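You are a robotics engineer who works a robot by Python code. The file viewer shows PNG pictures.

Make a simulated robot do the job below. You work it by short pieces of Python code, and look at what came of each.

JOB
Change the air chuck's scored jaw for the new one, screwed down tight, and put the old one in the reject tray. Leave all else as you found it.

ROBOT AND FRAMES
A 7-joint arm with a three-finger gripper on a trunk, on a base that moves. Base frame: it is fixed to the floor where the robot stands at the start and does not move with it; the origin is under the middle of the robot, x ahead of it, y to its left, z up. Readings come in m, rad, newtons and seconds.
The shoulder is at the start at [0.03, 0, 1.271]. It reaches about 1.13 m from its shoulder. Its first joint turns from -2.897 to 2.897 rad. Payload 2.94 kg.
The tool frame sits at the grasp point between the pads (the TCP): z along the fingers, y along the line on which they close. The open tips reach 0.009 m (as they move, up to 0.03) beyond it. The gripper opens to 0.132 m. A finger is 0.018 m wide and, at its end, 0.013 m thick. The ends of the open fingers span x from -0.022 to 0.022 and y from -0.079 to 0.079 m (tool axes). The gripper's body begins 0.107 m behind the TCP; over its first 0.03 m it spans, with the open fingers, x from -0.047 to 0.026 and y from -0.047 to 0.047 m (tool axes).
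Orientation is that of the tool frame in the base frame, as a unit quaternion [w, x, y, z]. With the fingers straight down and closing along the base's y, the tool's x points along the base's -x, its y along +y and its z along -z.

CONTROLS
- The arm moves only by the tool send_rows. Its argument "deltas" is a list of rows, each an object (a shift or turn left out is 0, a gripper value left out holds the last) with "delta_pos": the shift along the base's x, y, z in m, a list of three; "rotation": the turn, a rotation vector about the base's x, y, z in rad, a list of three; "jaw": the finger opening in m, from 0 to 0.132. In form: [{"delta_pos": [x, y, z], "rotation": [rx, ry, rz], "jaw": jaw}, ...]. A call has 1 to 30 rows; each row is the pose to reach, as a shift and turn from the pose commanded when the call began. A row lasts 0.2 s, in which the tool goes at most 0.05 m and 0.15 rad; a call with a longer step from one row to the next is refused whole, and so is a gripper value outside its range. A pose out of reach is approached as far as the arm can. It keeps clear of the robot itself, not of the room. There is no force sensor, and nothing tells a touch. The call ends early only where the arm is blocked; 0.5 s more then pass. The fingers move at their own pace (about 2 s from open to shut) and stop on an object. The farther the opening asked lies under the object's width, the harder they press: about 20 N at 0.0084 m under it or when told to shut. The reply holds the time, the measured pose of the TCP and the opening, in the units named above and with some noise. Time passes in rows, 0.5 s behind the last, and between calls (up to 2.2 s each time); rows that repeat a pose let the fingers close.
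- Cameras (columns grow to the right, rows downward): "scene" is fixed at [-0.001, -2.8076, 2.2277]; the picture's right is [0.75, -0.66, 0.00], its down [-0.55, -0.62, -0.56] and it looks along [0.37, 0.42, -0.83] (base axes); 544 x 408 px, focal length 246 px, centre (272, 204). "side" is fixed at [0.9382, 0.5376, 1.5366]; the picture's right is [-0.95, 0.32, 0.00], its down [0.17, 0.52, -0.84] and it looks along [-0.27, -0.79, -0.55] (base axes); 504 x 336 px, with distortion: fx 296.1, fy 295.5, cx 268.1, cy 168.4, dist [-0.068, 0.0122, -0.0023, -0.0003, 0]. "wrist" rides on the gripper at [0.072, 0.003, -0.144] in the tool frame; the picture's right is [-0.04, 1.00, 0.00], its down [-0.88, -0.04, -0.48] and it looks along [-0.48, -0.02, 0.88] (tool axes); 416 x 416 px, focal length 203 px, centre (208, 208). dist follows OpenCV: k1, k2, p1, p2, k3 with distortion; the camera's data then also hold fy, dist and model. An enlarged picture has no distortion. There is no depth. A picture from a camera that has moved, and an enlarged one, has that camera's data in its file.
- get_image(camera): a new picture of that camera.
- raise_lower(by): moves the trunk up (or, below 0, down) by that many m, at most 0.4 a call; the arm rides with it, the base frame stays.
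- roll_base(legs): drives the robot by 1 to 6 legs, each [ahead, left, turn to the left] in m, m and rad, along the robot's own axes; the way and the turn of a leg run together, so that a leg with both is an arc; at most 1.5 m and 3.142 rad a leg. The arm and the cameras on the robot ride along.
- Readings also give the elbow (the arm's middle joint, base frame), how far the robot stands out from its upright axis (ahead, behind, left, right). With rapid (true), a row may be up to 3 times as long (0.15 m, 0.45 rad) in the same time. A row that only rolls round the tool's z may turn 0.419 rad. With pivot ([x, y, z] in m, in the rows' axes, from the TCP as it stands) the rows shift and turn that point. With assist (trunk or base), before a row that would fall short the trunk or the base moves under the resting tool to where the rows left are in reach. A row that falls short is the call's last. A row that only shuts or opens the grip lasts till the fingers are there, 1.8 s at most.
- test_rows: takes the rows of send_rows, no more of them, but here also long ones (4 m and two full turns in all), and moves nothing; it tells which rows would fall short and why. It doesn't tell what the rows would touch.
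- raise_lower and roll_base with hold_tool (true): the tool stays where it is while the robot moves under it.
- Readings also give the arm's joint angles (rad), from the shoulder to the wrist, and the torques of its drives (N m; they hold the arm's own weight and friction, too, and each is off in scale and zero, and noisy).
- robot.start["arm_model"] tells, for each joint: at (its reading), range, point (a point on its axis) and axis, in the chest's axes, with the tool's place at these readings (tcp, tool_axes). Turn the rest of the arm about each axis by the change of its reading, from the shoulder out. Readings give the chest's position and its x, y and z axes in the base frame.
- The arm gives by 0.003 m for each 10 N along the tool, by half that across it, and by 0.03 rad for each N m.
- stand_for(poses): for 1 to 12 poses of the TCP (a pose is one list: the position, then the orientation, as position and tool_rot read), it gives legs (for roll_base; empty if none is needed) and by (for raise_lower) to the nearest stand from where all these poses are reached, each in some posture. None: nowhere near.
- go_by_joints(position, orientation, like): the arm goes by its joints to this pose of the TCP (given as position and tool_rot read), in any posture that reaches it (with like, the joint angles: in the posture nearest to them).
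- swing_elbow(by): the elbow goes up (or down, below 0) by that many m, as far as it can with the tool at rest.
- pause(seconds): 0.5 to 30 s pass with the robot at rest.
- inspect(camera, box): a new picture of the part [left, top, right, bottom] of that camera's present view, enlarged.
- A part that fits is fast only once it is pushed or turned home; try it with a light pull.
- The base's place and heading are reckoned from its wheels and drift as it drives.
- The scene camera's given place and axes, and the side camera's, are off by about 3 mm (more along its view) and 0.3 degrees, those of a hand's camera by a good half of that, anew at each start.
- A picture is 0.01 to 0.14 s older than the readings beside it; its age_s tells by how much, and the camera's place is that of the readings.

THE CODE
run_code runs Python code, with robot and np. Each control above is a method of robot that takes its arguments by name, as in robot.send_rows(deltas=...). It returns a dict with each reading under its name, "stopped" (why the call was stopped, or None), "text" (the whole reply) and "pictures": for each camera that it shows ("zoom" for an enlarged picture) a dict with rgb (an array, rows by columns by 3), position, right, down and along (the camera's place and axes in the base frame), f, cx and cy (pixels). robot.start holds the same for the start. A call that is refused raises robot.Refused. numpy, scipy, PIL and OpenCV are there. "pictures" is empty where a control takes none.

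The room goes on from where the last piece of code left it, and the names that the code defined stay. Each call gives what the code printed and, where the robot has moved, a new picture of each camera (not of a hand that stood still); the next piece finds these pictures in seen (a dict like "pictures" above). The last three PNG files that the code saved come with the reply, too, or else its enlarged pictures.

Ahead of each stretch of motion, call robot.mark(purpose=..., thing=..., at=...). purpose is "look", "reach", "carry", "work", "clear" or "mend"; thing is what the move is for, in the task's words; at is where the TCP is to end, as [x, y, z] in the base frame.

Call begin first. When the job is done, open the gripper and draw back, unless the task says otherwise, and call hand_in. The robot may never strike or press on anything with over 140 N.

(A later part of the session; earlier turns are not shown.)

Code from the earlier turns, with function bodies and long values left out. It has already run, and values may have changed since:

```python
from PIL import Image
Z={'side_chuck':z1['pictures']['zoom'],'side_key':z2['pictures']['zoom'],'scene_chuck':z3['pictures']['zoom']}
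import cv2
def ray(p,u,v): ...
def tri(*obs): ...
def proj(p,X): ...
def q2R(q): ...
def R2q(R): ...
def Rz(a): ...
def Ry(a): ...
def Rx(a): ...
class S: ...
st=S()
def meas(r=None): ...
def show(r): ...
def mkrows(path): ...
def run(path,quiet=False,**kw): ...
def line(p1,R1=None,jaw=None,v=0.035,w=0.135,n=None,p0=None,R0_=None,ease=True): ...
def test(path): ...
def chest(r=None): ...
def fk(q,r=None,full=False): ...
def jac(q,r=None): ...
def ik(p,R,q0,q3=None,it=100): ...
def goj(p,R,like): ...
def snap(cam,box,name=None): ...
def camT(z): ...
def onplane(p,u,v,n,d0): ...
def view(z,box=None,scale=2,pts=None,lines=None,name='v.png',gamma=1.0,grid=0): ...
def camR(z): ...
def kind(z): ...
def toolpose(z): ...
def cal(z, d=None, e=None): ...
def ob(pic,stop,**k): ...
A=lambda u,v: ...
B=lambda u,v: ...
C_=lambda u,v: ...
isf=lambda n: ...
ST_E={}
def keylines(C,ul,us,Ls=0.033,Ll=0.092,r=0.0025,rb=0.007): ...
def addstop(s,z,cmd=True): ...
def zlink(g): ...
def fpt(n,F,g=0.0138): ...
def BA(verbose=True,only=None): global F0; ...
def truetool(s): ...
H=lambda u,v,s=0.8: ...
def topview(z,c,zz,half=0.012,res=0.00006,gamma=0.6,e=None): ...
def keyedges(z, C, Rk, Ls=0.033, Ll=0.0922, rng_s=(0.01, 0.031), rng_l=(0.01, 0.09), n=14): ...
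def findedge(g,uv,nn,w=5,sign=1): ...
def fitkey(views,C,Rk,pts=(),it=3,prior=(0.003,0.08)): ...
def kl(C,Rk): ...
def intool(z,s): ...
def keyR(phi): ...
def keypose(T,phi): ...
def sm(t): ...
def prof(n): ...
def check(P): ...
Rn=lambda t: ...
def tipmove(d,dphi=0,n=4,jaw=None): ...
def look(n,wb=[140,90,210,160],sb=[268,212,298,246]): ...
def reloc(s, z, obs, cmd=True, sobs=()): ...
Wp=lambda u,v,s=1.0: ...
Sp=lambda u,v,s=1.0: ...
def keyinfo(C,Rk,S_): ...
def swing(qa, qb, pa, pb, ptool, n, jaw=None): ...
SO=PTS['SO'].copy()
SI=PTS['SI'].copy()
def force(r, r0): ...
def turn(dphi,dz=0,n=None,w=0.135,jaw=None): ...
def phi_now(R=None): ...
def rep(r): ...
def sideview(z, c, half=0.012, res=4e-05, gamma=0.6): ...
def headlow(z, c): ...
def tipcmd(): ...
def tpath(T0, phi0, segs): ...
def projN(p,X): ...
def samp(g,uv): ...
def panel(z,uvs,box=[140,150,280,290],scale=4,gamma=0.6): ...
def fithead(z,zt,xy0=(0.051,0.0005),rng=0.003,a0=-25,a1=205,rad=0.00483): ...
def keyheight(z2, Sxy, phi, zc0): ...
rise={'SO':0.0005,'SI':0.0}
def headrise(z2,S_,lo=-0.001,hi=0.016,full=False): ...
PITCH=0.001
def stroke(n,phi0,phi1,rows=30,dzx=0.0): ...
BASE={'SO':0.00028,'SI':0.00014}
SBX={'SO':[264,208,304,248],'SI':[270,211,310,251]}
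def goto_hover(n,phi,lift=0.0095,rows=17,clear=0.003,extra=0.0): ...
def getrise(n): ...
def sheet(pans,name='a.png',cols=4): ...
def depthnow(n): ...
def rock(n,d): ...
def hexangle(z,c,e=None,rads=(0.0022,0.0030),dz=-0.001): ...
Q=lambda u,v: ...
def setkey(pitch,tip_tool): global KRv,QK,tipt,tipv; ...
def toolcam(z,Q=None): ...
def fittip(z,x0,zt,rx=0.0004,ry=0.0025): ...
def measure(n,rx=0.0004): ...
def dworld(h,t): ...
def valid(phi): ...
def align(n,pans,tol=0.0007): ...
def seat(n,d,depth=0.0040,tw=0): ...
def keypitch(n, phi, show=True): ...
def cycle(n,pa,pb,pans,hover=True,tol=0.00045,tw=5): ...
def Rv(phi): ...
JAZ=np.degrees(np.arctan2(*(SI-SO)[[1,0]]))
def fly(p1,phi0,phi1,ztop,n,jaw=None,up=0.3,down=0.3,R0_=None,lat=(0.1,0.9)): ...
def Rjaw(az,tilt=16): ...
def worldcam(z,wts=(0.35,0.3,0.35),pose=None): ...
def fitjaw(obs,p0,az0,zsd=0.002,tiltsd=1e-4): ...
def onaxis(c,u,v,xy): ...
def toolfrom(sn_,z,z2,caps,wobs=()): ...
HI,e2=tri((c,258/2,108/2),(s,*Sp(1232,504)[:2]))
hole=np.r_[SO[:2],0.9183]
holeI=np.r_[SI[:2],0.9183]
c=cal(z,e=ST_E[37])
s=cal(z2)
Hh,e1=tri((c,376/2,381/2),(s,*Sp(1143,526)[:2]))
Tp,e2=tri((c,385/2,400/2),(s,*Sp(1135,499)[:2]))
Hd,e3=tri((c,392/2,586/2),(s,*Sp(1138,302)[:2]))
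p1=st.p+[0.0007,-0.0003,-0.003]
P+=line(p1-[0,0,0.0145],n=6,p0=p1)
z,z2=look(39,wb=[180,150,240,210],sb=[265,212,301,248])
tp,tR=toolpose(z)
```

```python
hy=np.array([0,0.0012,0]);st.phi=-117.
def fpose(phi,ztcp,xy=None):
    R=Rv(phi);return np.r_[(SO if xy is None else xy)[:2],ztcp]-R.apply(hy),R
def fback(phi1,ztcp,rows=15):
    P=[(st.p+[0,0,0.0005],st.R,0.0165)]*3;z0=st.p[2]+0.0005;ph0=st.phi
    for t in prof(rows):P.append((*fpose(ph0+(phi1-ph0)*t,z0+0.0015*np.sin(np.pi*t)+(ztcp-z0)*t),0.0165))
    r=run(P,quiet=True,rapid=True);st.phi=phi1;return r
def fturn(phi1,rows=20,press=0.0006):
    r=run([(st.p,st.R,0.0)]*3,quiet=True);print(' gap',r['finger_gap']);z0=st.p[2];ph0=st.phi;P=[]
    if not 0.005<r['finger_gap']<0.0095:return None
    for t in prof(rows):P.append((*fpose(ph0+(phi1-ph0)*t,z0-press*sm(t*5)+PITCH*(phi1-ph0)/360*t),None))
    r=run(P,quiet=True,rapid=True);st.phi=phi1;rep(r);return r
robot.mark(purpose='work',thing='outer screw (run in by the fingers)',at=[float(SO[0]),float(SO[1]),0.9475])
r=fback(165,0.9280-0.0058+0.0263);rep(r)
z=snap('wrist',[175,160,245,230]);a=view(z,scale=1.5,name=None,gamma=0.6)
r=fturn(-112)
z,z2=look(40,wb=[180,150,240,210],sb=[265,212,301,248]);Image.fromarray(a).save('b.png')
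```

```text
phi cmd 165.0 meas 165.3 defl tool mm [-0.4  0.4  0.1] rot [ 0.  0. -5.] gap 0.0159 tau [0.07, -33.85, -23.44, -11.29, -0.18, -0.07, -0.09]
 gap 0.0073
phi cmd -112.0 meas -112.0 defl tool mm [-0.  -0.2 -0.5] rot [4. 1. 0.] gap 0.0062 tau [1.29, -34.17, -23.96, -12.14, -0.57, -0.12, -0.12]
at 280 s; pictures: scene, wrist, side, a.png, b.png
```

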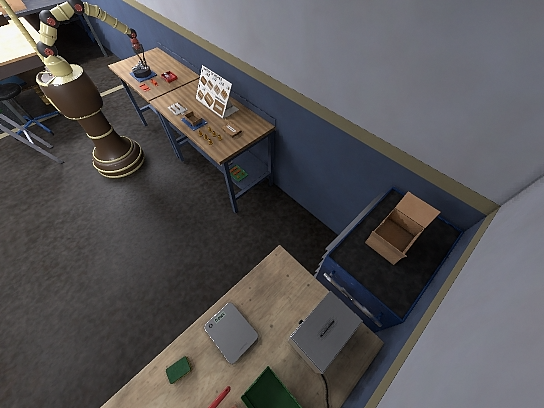

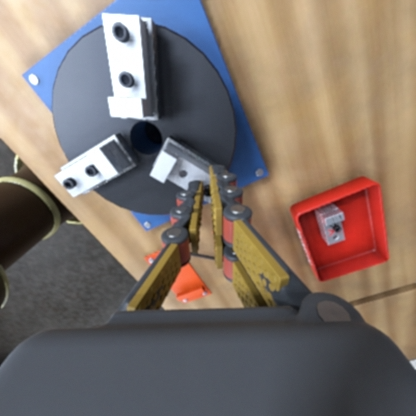

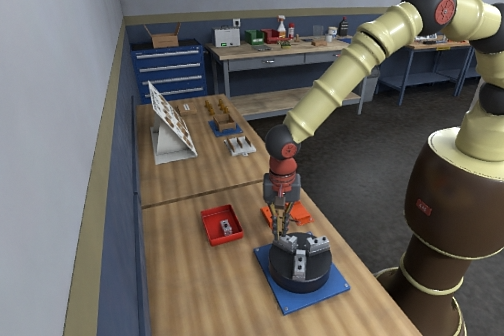

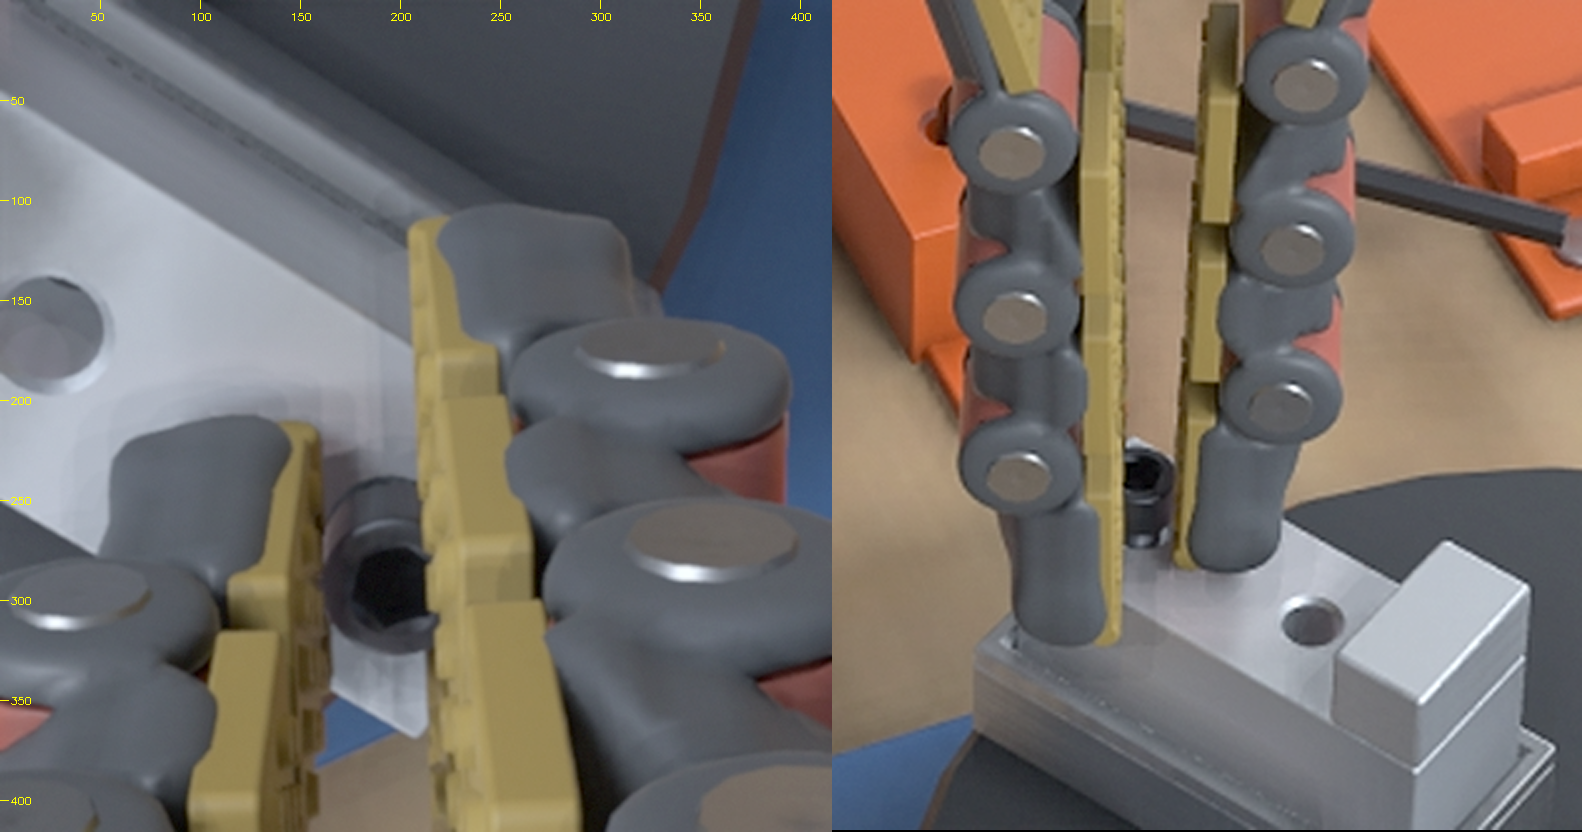

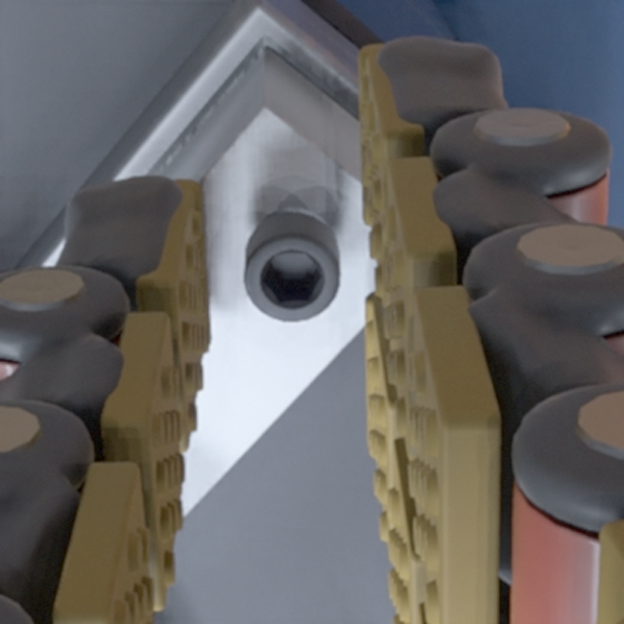

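```python
s=cal(z2);print(onaxis(s,*Sp(1143,475)[:2],SO),onaxis(cal(Z['s39']),*Sp(1143,465)[:2],SO),onaxis(cal(Z['side_bad']),173,68,SO))
ims=[sideview(Z[k],SO+[0,0,0.002],half=0.012,res=0.00006,gamma=0.5) for k in('side_bad2','s20c','s39','s40')]
for im in ims:
    for q in range(-2,7):cv2.line(im,(0,int((0.014-q*0.001)/0.00006)),(60 if q else 120,int((0.014-q*0.001)/0.00006)),(0,255,0),1)
Image.fromarray(np.hstack(ims)).save('a.png')
```

```text
[ 0.7118 -0.0195  0.9272] [ 0.7118 -0.0195  0.9289] [ 0.7124 -0.0197  0.9247]
at 280 s; pictures: a.png
```

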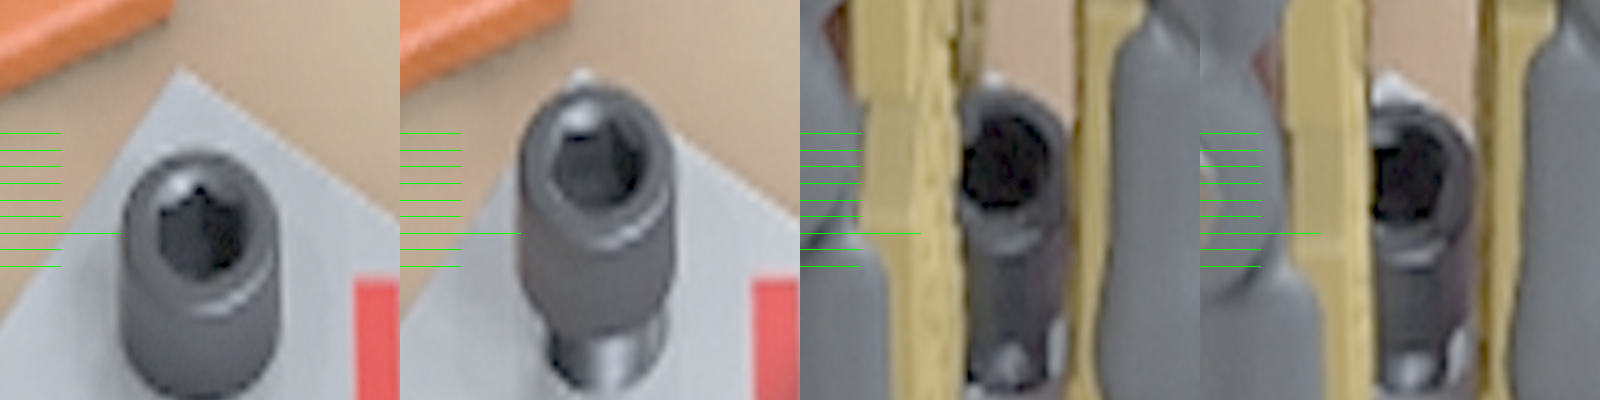

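```python
rise['SO']=0.0028;ims=[]
for k,gd in enumerate((0.0054,0.0050,0.0045)):
    r=fback(165,SO[2]+rise['SO']-gd+0.0263,rows=14)
    if r['stopped']:break
    r=fturn(-112,rows=18,press=0.0002)
    if r is None or r['stopped']:break
    rise['SO']-=0.00077
    z2=snap('side',[265,212,301,248]);ims.append(sideview(z2,SO+[0,0,0.002],half=0.012,res=0.00006,gamma=0.5))
Image.fromarray(np.hstack(ims)).save('a.png')
```

```text
gap 0.0068
phi cmd -112.0 meas -112.0 defl tool mm [ 0.2 -0.7  1.1] rot [ 4. -2.  0.] gap 0.0068 tau [-0.2, -34.19, -24.36, -12.17, -0.16, -0.36, -0.23]
 gap 0.0076
phi cmd -112.0 meas -112.3 defl tool mm [-0.1  0.4  0.5] rot [4. 1. 6.] gap 0.0067 tau [1.19, -34.65, -24.7, -12.43, -0.55, -0.41, -0.22]
 gap 0.0053
phi cmd -112.0 meas -112.0 defl tool mm [-1.  -0.  -0.3] rot [ 4. -2.  0.] gap 0.0053 tau [2.75, -33.29, -23.0, -11.32, -0.92, -0.89, -0.1]
at 309 s; pictures: scene, wrist, side, a.png
```

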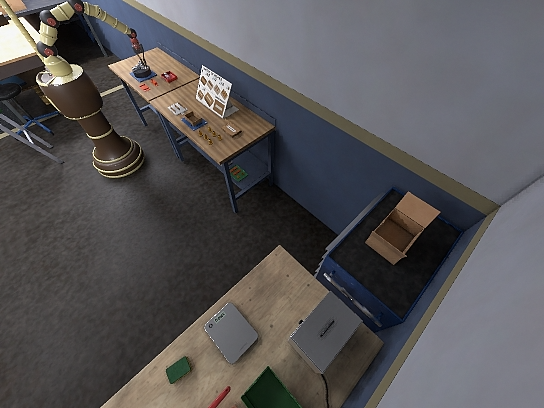

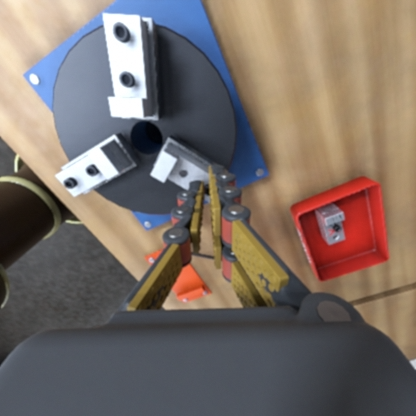

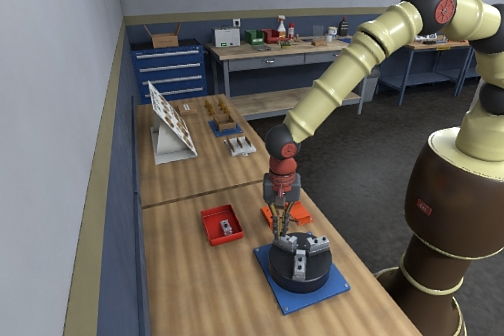

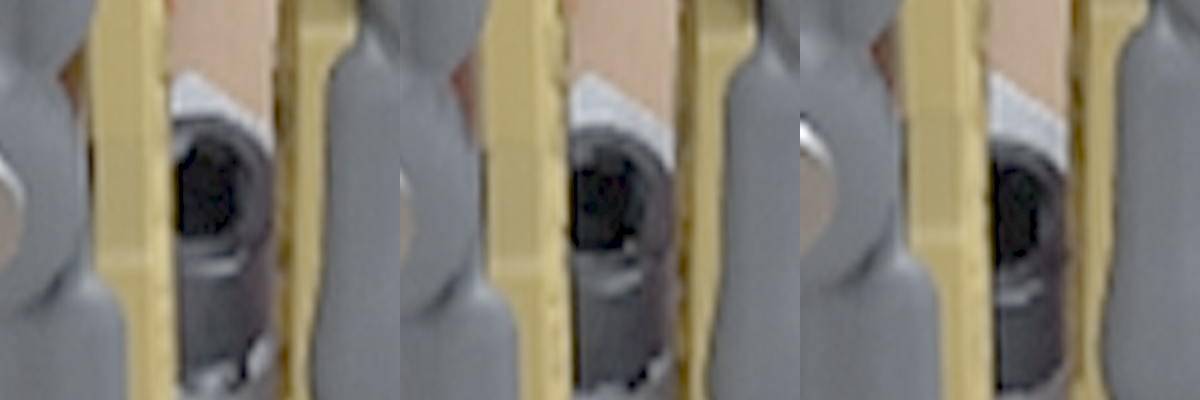

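```python
rise['SO']=0.00055
robot.mark(purpose='clear',thing='outer screw',at=list(map(float,st.p+[0,0,0.02])))
r=run([(st.p+[0,0,0.0005],st.R,0.0165)]*3,quiet=True)
phi_t=92.3-32-180;goalI=np.array([0.0067,0,0.0268-0.0053])
pgI=HI-Rv(phi_t).apply(goalI);pre=pgI+[0,0,0.010]
P=line(st.p+[0,0,0.018],n=2,ease=False);p0=P[-1][0]
for t in prof(13):
    q=sm(t*1.15);p=p0+(pre-p0)*q;p[2]=p0[2]+0.004*np.sin(np.pi*min(1,2*t))+(pre[2]-p0[2])*sm((t-0.3)/0.7);P.append((p,Rv(-112+(phi_t+112)*q),0.0165))
check(P)
robot.mark(purpose='reach',thing='inner screw',at=list(map(float,pgI)))
r=run(P);st.phi=phi_t
z,z2=look(41,wb=[165,135,255,225],sb=[205,200,245,240])
Z['s41_new']=snap('side',SBX['SO']);print(headrise(Z['s41_new'],SO,full=True),BASE)
```

```text
rows 15 max step [0.0329 0.0206]
t 313.9 stop None p [ 0.8368 -0.1789  0.8892] dp(mm) [ 0.8954 -0.096  -0.9702] dR(mrad) [1.4501 5.4693 1.9874] gap 0.0162
   q [0.22, 1.232, 0.222, 0.627, 0.0, 1.059, 1.868] tau [-0.56, -41.82, -25.76, -13.36, -0.22, -0.22, -0.04]
(np.float64(0.0011599999999999996), np.float64(-9.99999999999994e-05), np.float64(58.567877881782366)) {'SO': 0.00028, 'SI': np.float64(-0.00023999999999999543)}
at 314 s; pictures: scene, wrist, side, a.png
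```

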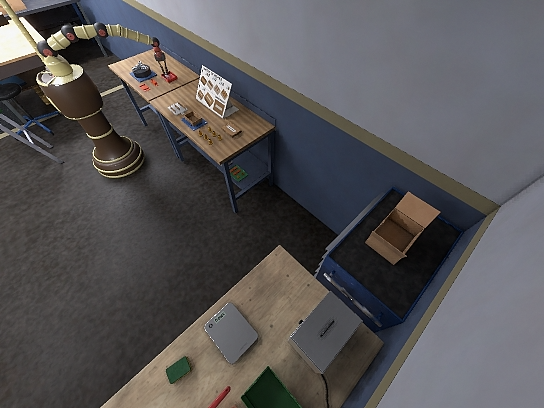

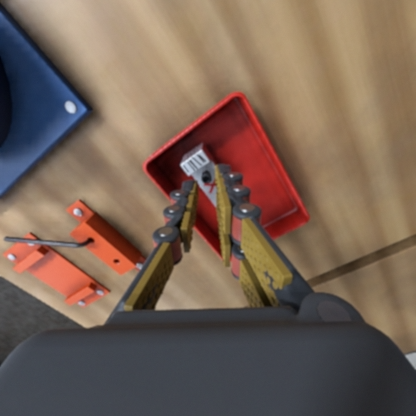

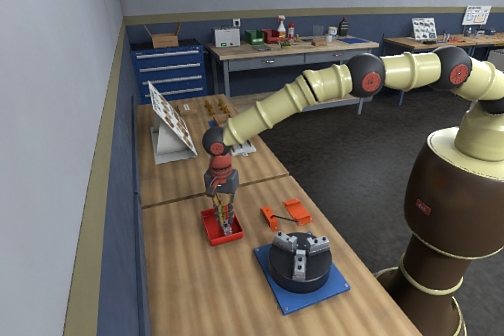

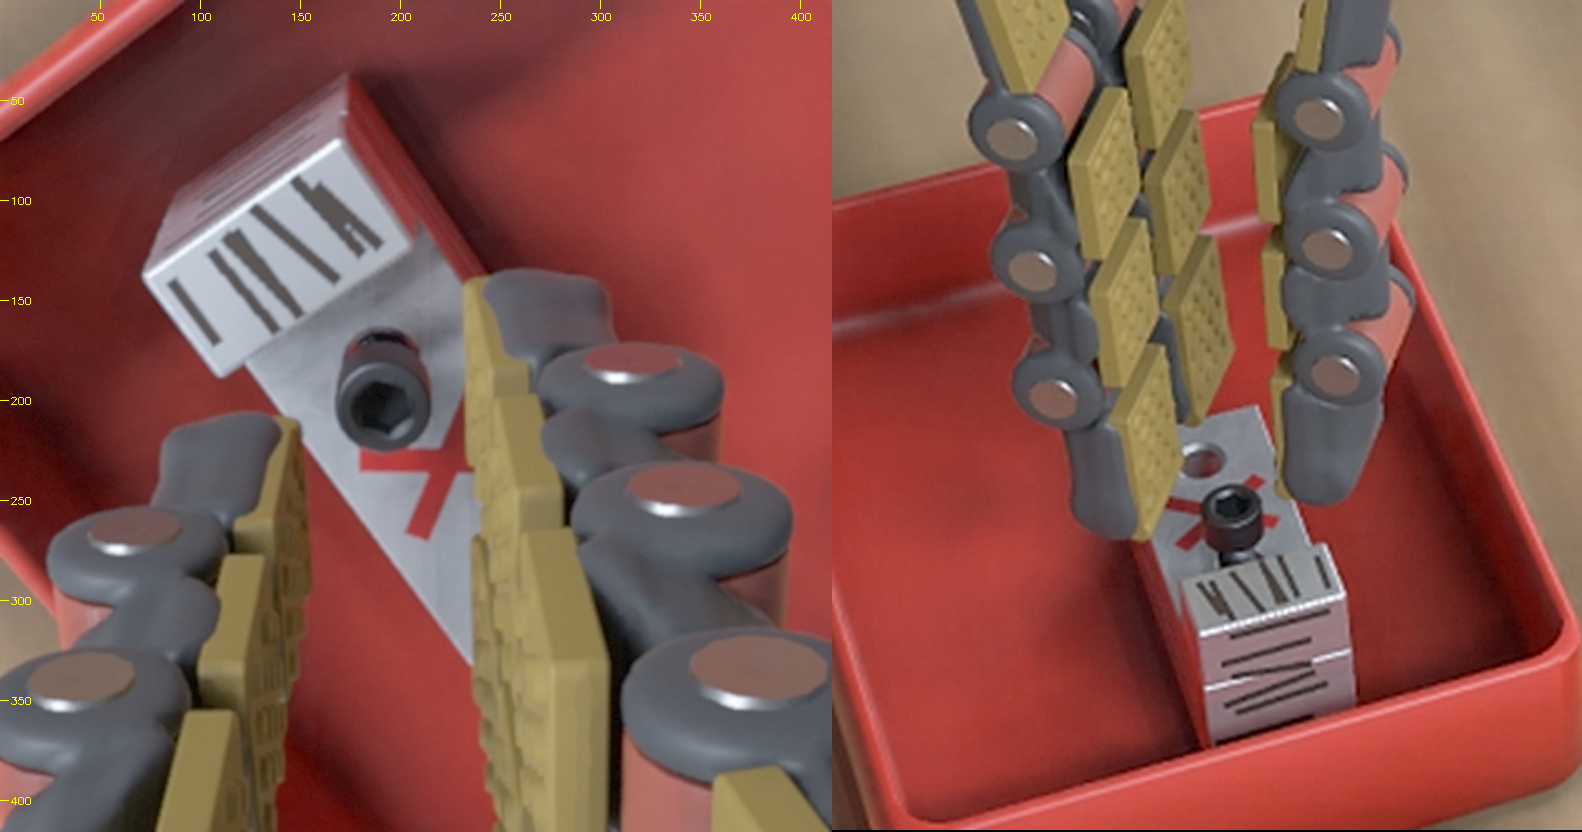

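```python
tp,tR=toolfrom(41,z,z2,{'Fp1':(1053,398),'Fp2':(1032,271),'Fp3':(1010,140),'Tp1':(1335,374),'Tp2':(1327,249),'Tp3':(1318,120)})
c=cal(z,e=ST_E[41]);s=cal(z2)
HI,e2=tri((c,383/2,407/2),(s,*Sp(1232,504)[:2]));T3,e3=tri((c,220/2,379/2),(s,*Sp(1326,543)[:2]));T2,e4=tri((c,414/2,244/2),(s,*Sp(1182,579)[:2]))
ht=tR.inv().apply(HI-tp);t3=tR.inv().apply(T3-HI);t2=tR.inv().apply(T2-HI);print(ht*1000,t3*1000,t2*1000,e2,e3,e4)
ed=(t2-t3)[:2];ed/=np.linalg.norm(ed);nn=np.array([ed[1],-ed[0]]);print('normal',nn,'dist',t3[:2]@nn*1000)
for x0 in(0.0067,):
    for nm,X in(('A closed',[0.022-x0,0.0048]),('A open',[0.022-x0,0.008]),('thumb',[0.009-x0,t3[1]])):print(nm,(t3[:2]-X)@nn*1000)
    print('thumb x gap',(t3[0]-(0.009-x0))*1000)
```

```text
stop 41 tool [ 0.836  -0.1791  0.8902] off cmd [ 0.1149 -0.3437  0.0719] [0.7198 3.6109 1.1538] res 0.7319000997616953
[ 7.8942 -0.3471 30.7606] [  2.5437 -16.095    3.0832] [15.5889  3.5272  1.8548] [0.0002, 0.0002] [0.0001, 0.0001] [0.0003, 0.0003]
normal [ 0.8328 -0.5536] dist 11.02903369669531
A closed 0.9452816145325226
A open 2.7169177539474063
thumb 0.20292940010502933
thumb x gap 0.24368334917633516
at 314 s; pictures: none, as the robot has not moved
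```

```python
goalI=np.array([0.0068,0,0.0268-0.0054]);phi_t+=2.5;Rt=Rv(phi_t)
off=st.p-tp;p1=HI-Rt.apply(goalI)+off
P=line(p1+[0,0,0.007],Rt,n=2);P+=line(p1,Rt,n=4,p0=P[-1][0],R0_=Rt)
r=run(P);st.phi=phi_t
z,z2=look(42,wb=[175,145,245,215],sb=[205,200,245,240])
```

```text
t 315.6 stop None p [ 0.8374 -0.1781  0.8803] dp(mm) [ 1.1131 -0.3034 -0.5018] dR(mrad) [ 0.288   7.2015 -7.6858] gap 0.0162
   q [0.218, 1.255, 0.215, 0.611, 0.002, 1.059, 1.831] tau [-0.26, -40.98, -26.09, -13.64, -0.11, -0.07, -0.12]
at 316 s; pictures: scene, wrist, side, a.png
```

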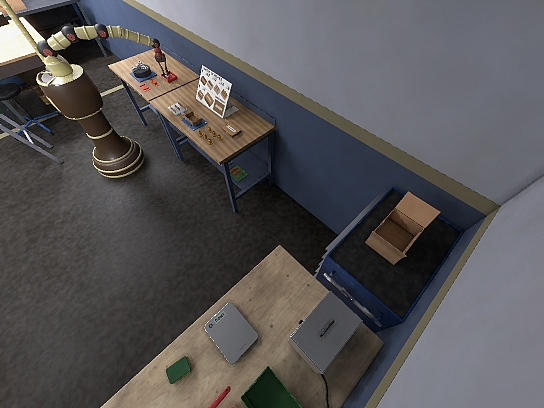

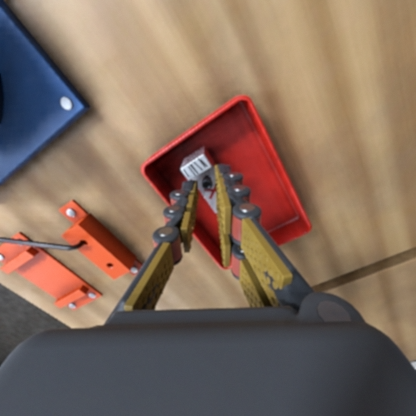

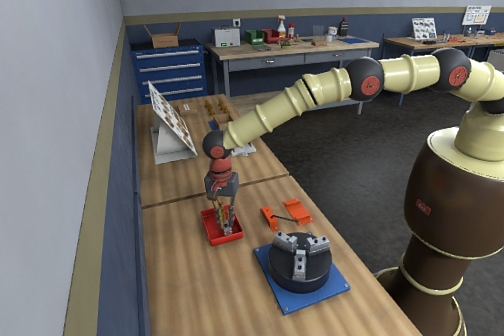

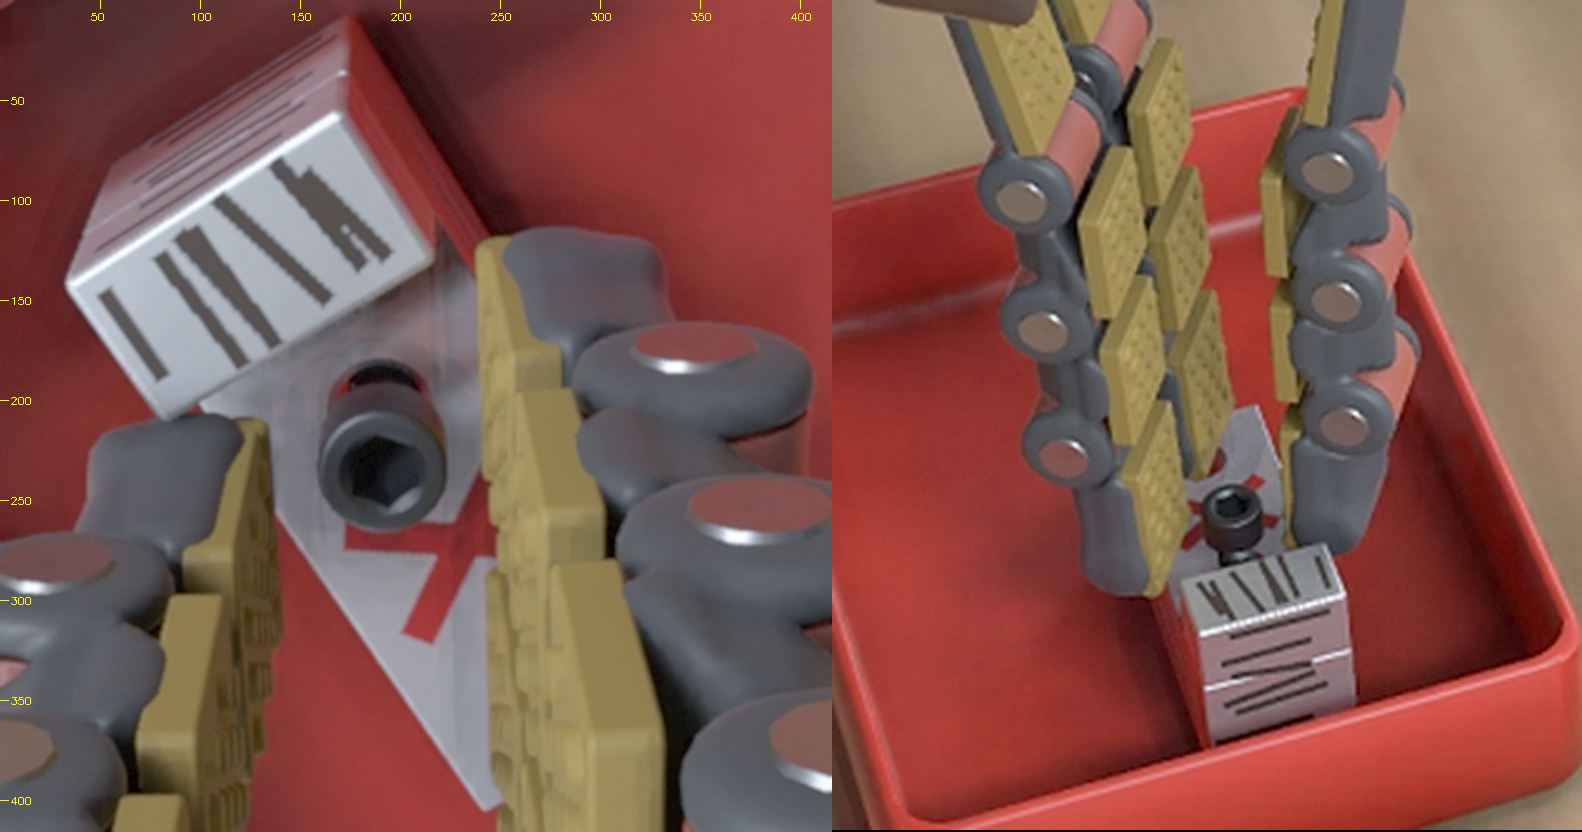

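```python
tp,tR=toolfrom(42,z,z2,{'Fp1':(1064,457),'Fp2':(1042,331),'Fp3':(1021,201),'Tp1':(1345,427),'Tp2':(1335,301),'Tp3':(1326,172)},wobs=[(z,HI,382/2,472/2,1.0),(z,T3,165/2,419/2,1.5),(z,T2,437/2,262/2,1.5)])
ht=tR.inv().apply(HI-tp);print('head in tool',ht*1000)
if 0.0058<ht[0]<0.0076 and 0.0195<ht[2]<0.0228:
    r=run([(st.p,st.R,0.0)]*4)
    z,z2=look(43,wb=[175,145,245,215],sb=[205,200,245,240])
```

```text
stop 42 tool [ 0.8362 -0.1776  0.8804] off cmd [-0.0806  0.2209 -0.3814] [ 1.0985  5.9601 -4.9238] res 1.727724915356286
head in tool [ 6.4262  0.5219 20.9327]
t 317.2 stop None p [ 0.8368 -0.1767  0.8801] dp(mm) [ 0.5131  1.0966 -0.7018] dR(mrad) [-2.7476  0.6647  3.9694] gap 0.0085
   q [0.218, 1.246, 0.222, 0.62, -0.003, 1.047, 1.826] tau [-0.57, -40.12, -24.0, -12.17, -0.12, -0.09, -0.1]
at 317 s; pictures: scene, wrist, side, a.png
```

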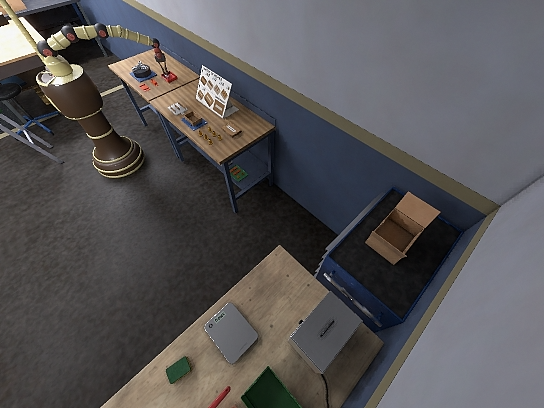

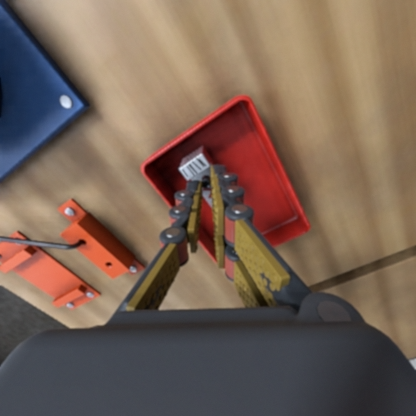

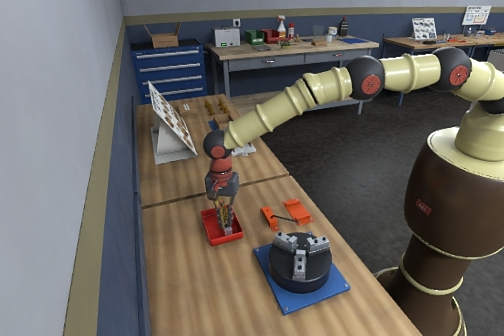

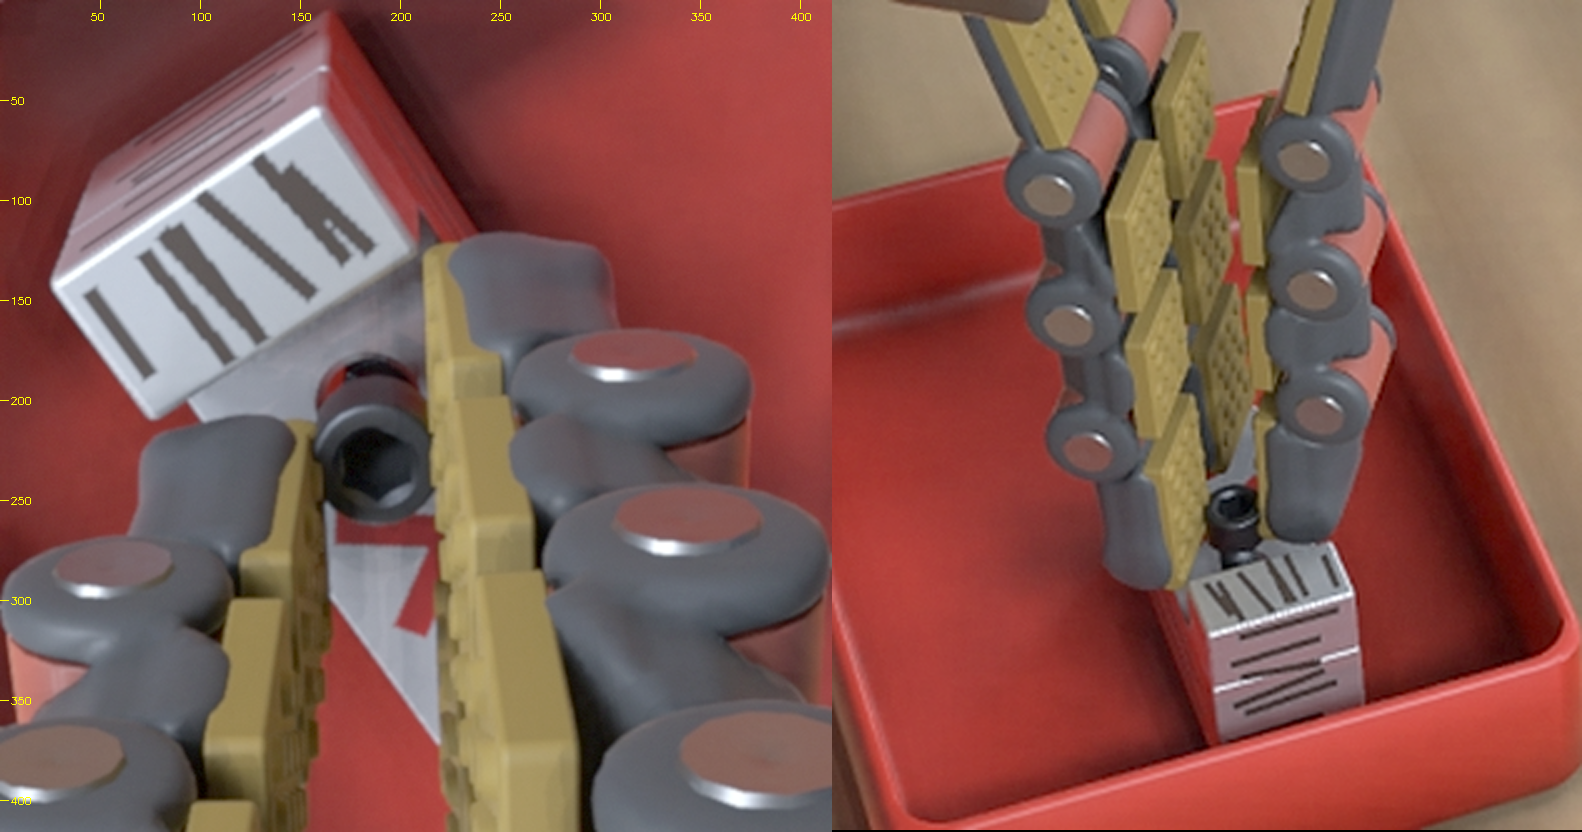

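```python
robot.mark(purpose='carry',thing='inner screw',at=[float(SI[0]),float(SI[1]-0.007),0.952])
r=run(line(st.p+[0,0,0.026],n=7))
z,z2=look(44,wb=[175,145,245,215],sb=[205,196,245,236])
```

```text
t 318.9 stop None p [ 0.8353 -0.1781  0.9064] dp(mm) [-0.9869 -0.3034 -0.4018] dR(mrad) [-2.7476  0.6647  3.9694] gap 0.0085
   q [0.218, 1.196, 0.227, 0.651, -0.003, 1.061, 1.826] tau [-0.72, -41.68, -25.85, -13.31, -0.13, -0.24, -0.09]
at 319 s; pictures: scene, wrist, side, a.png
```

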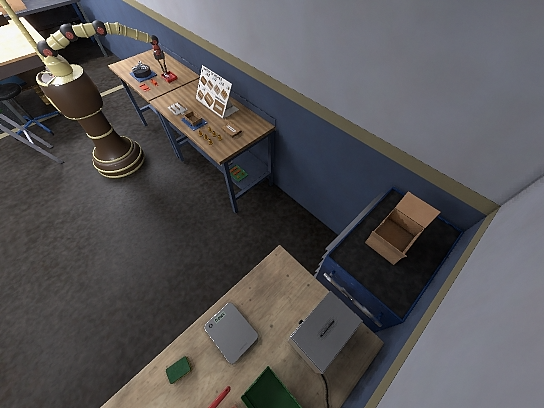

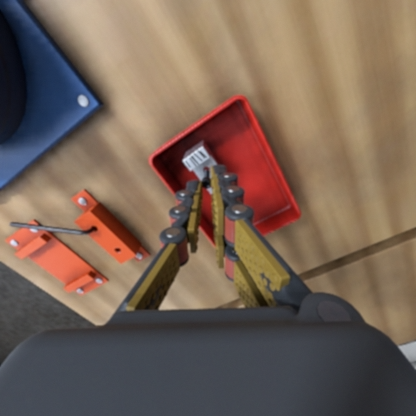

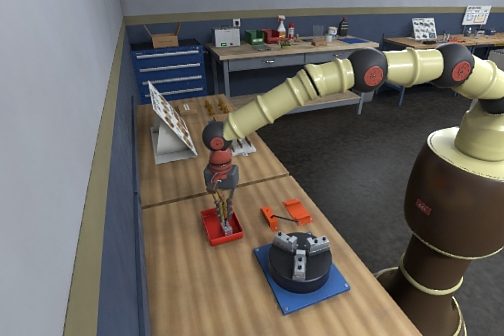

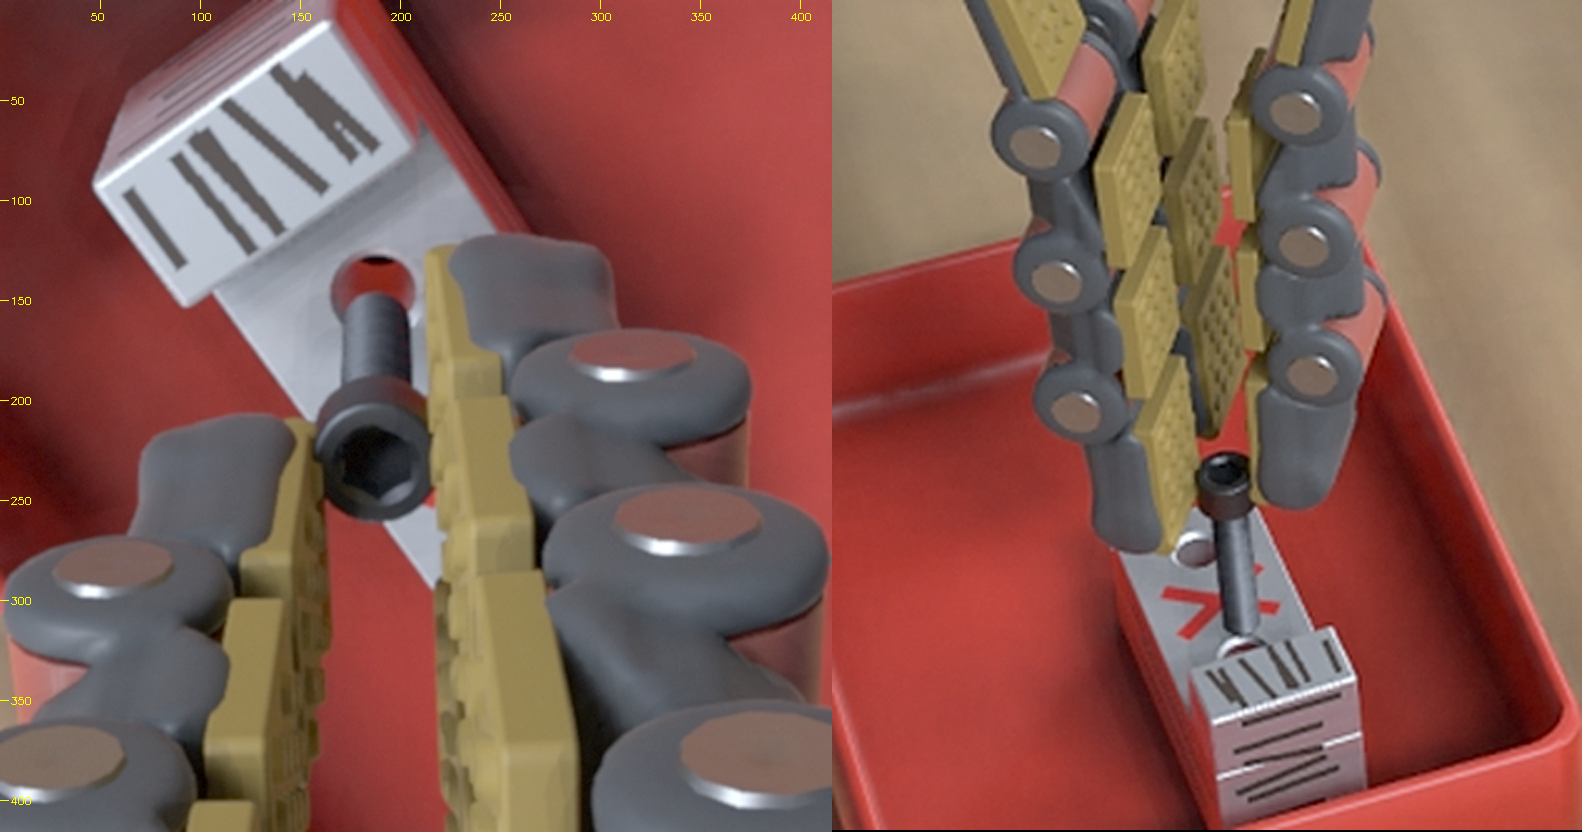

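```python
tp,tR=toolfrom(44,z,z2,{'Fp1':(1075,411),'Fp2':(1055,283),'Fp3':(1035,148),'Tp1':(1311,374),'Tp2':(1303,246),'Tp3':(1295,112)})
c=cal(z,e=ST_E[44]);s=cal(z2)
Tp,e2=tri((c,375/2,325/2),(s,*Sp(1241,619)[:2]));Hd,e3=tri((c,377/2,465/2),(s,*Sp(1224,470)[:2]))
stip=tR.inv().apply(Tp-tp);shd=tR.inv().apply(Hd-tp);print(stip*1000,shd*1000,e2,e3)
phc=JAZ-33.5-180;Rc=Rv(phc);hov=holeI+[0,0,0.004]-Rc.apply(stip)
P=line(st.p+[0,0,0.012],n=1,ease=False);p0=P[-1][0];ph0=st.phi;ztop=hov[2]+0.018
for t in prof(16):
    q=sm((t-0.03)/0.8);p=p0+(hov-p0)*q;p[2]=p0[2]+(ztop-p0[2])*sm(t/0.5+0.15*(1-t))+(hov[2]-ztop)*sm((t-0.76)/0.24);P.append((p,Rv(ph0+(phc-ph0)*q),None))
check(P)
for p,R,_ in P[::2]:print(p+R.apply(stip))
r=run(P);st.phi=phc
z,z2=look(45,wb=[175,140,245,210],sb=[272,216,308,252])
```

```text
stop 44 tool [ 0.8355 -0.1779  0.9065] off cmd [-0.7399 -0.1158 -0.2987] [-2.4685  0.9578  3.2892] res 0.8204428406938291
[ 6.6318 -0.2601 53.9564] [ 6.3573  0.055  22.3939] [0.0, 0.0] [0.0, 0.0]
rows 17 max step [0.0296 0.0605]
[ 0.8391 -0.1718  0.8648]
[ 0.8377 -0.17    0.8805]
[ 0.8194 -0.1473  0.9086]
[ 0.7872 -0.1076  0.9335]
[ 0.7504 -0.0621  0.9403]
[ 0.7182 -0.0224  0.9403]
[0.6998 0.0002 0.9399]
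[0.6983 0.002  0.9267]
[0.6983 0.002  0.9223]
t 323.4 stop None p [ 0.6991 -0.0053  0.976 ] dp(mm) [ 0.6121 -0.6912 -0.2564] dR(mrad) [ 1.4228  1.406  -2.2745] gap 0.0085
   q [0.01, 0.595, 0.518, 1.258, 0.003, 0.766, 1.571] tau [-0.59, -33.57, -23.6, -11.3, -0.22, -0.27, -0.05]
at 323 s; pictures: scene, wrist, side, a.png
```

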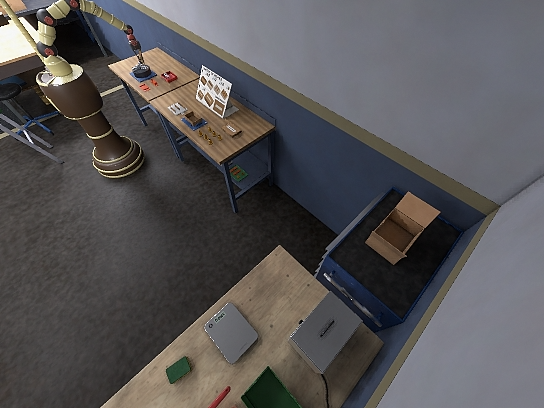

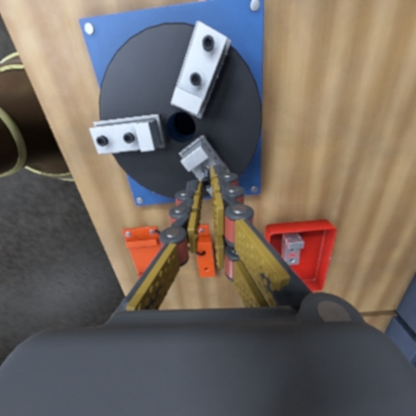

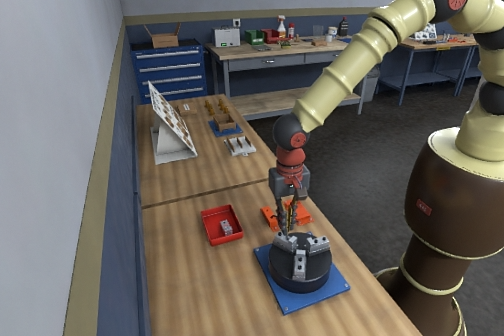

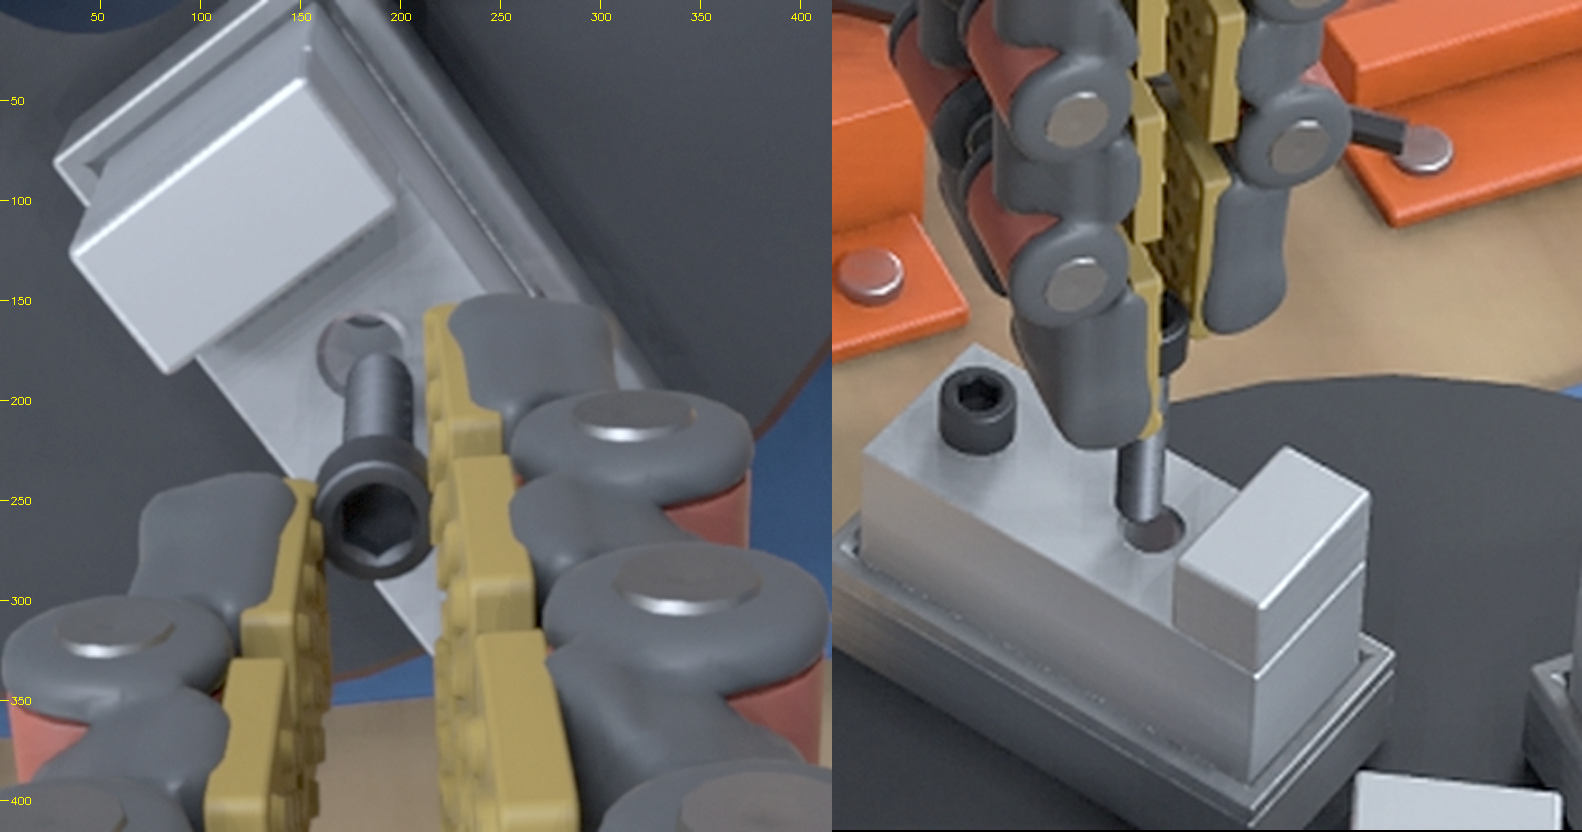

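```python
tp,tR=toolfrom(45,z,z2,{'Fp1':(1076,284),'Fp2':(1077,119),'Tp1':(1301,145)},wobs=[(z,holeI,362/2,355/2,1.0),(z,'r4',56/2,161/2,1.5),(z,'t3',166/2,375/2,1.5),(z,'t2',395/2,206/2,1.5)])
c=cal(z,e=ST_E[45]);s=cal(z2)
Hh,e1=tri((c,362/2,355/2),(s,*Sp(1154,528)[:2]));Tp,e2=tri((c,378/2,385/2),(s,*Sp(1140,504)[:2]))
print((Hh-holeI)*1000,e1,(Tp-Hh)*1000,e2)
d=(Hh-Tp)*[1,1,0];print(d*1000)
p1=st.p+d*0.75+[0,0,-0.001]
r=run(line(p1,n=2));z,z2=look(46,wb=[175,140,245,210],sb=[272,216,308,252])
```

```text
stop 45 tool [ 0.6991 -0.0056  0.9771] off cmd [ 0.5964 -0.9983  0.8067] [ 0.3066 -1.4617 -1.6214] res 2.534459052324337
[-0.592   0.3863  0.4463] [0.0002, 0.0002] [ 1.2704 -1.8111  2.8296] [0.0002, 0.0002]
[-1.2704  1.8111 -0.    ]
t 324.0 stop None p [ 0.6977 -0.0039  0.9764] dp(mm) [ 0.1649 -0.6496  1.1436] dR(mrad) [ 1.4228  1.406  -2.2745] gap 0.0085
   q [0.009, 0.592, 0.52, 1.26, 0.003, 0.761, 1.574] tau [-0.65, -33.24, -23.32, -11.31, -0.15, -0.22, -0.08]
at 324 s; pictures: scene, wrist, side, a.png
```

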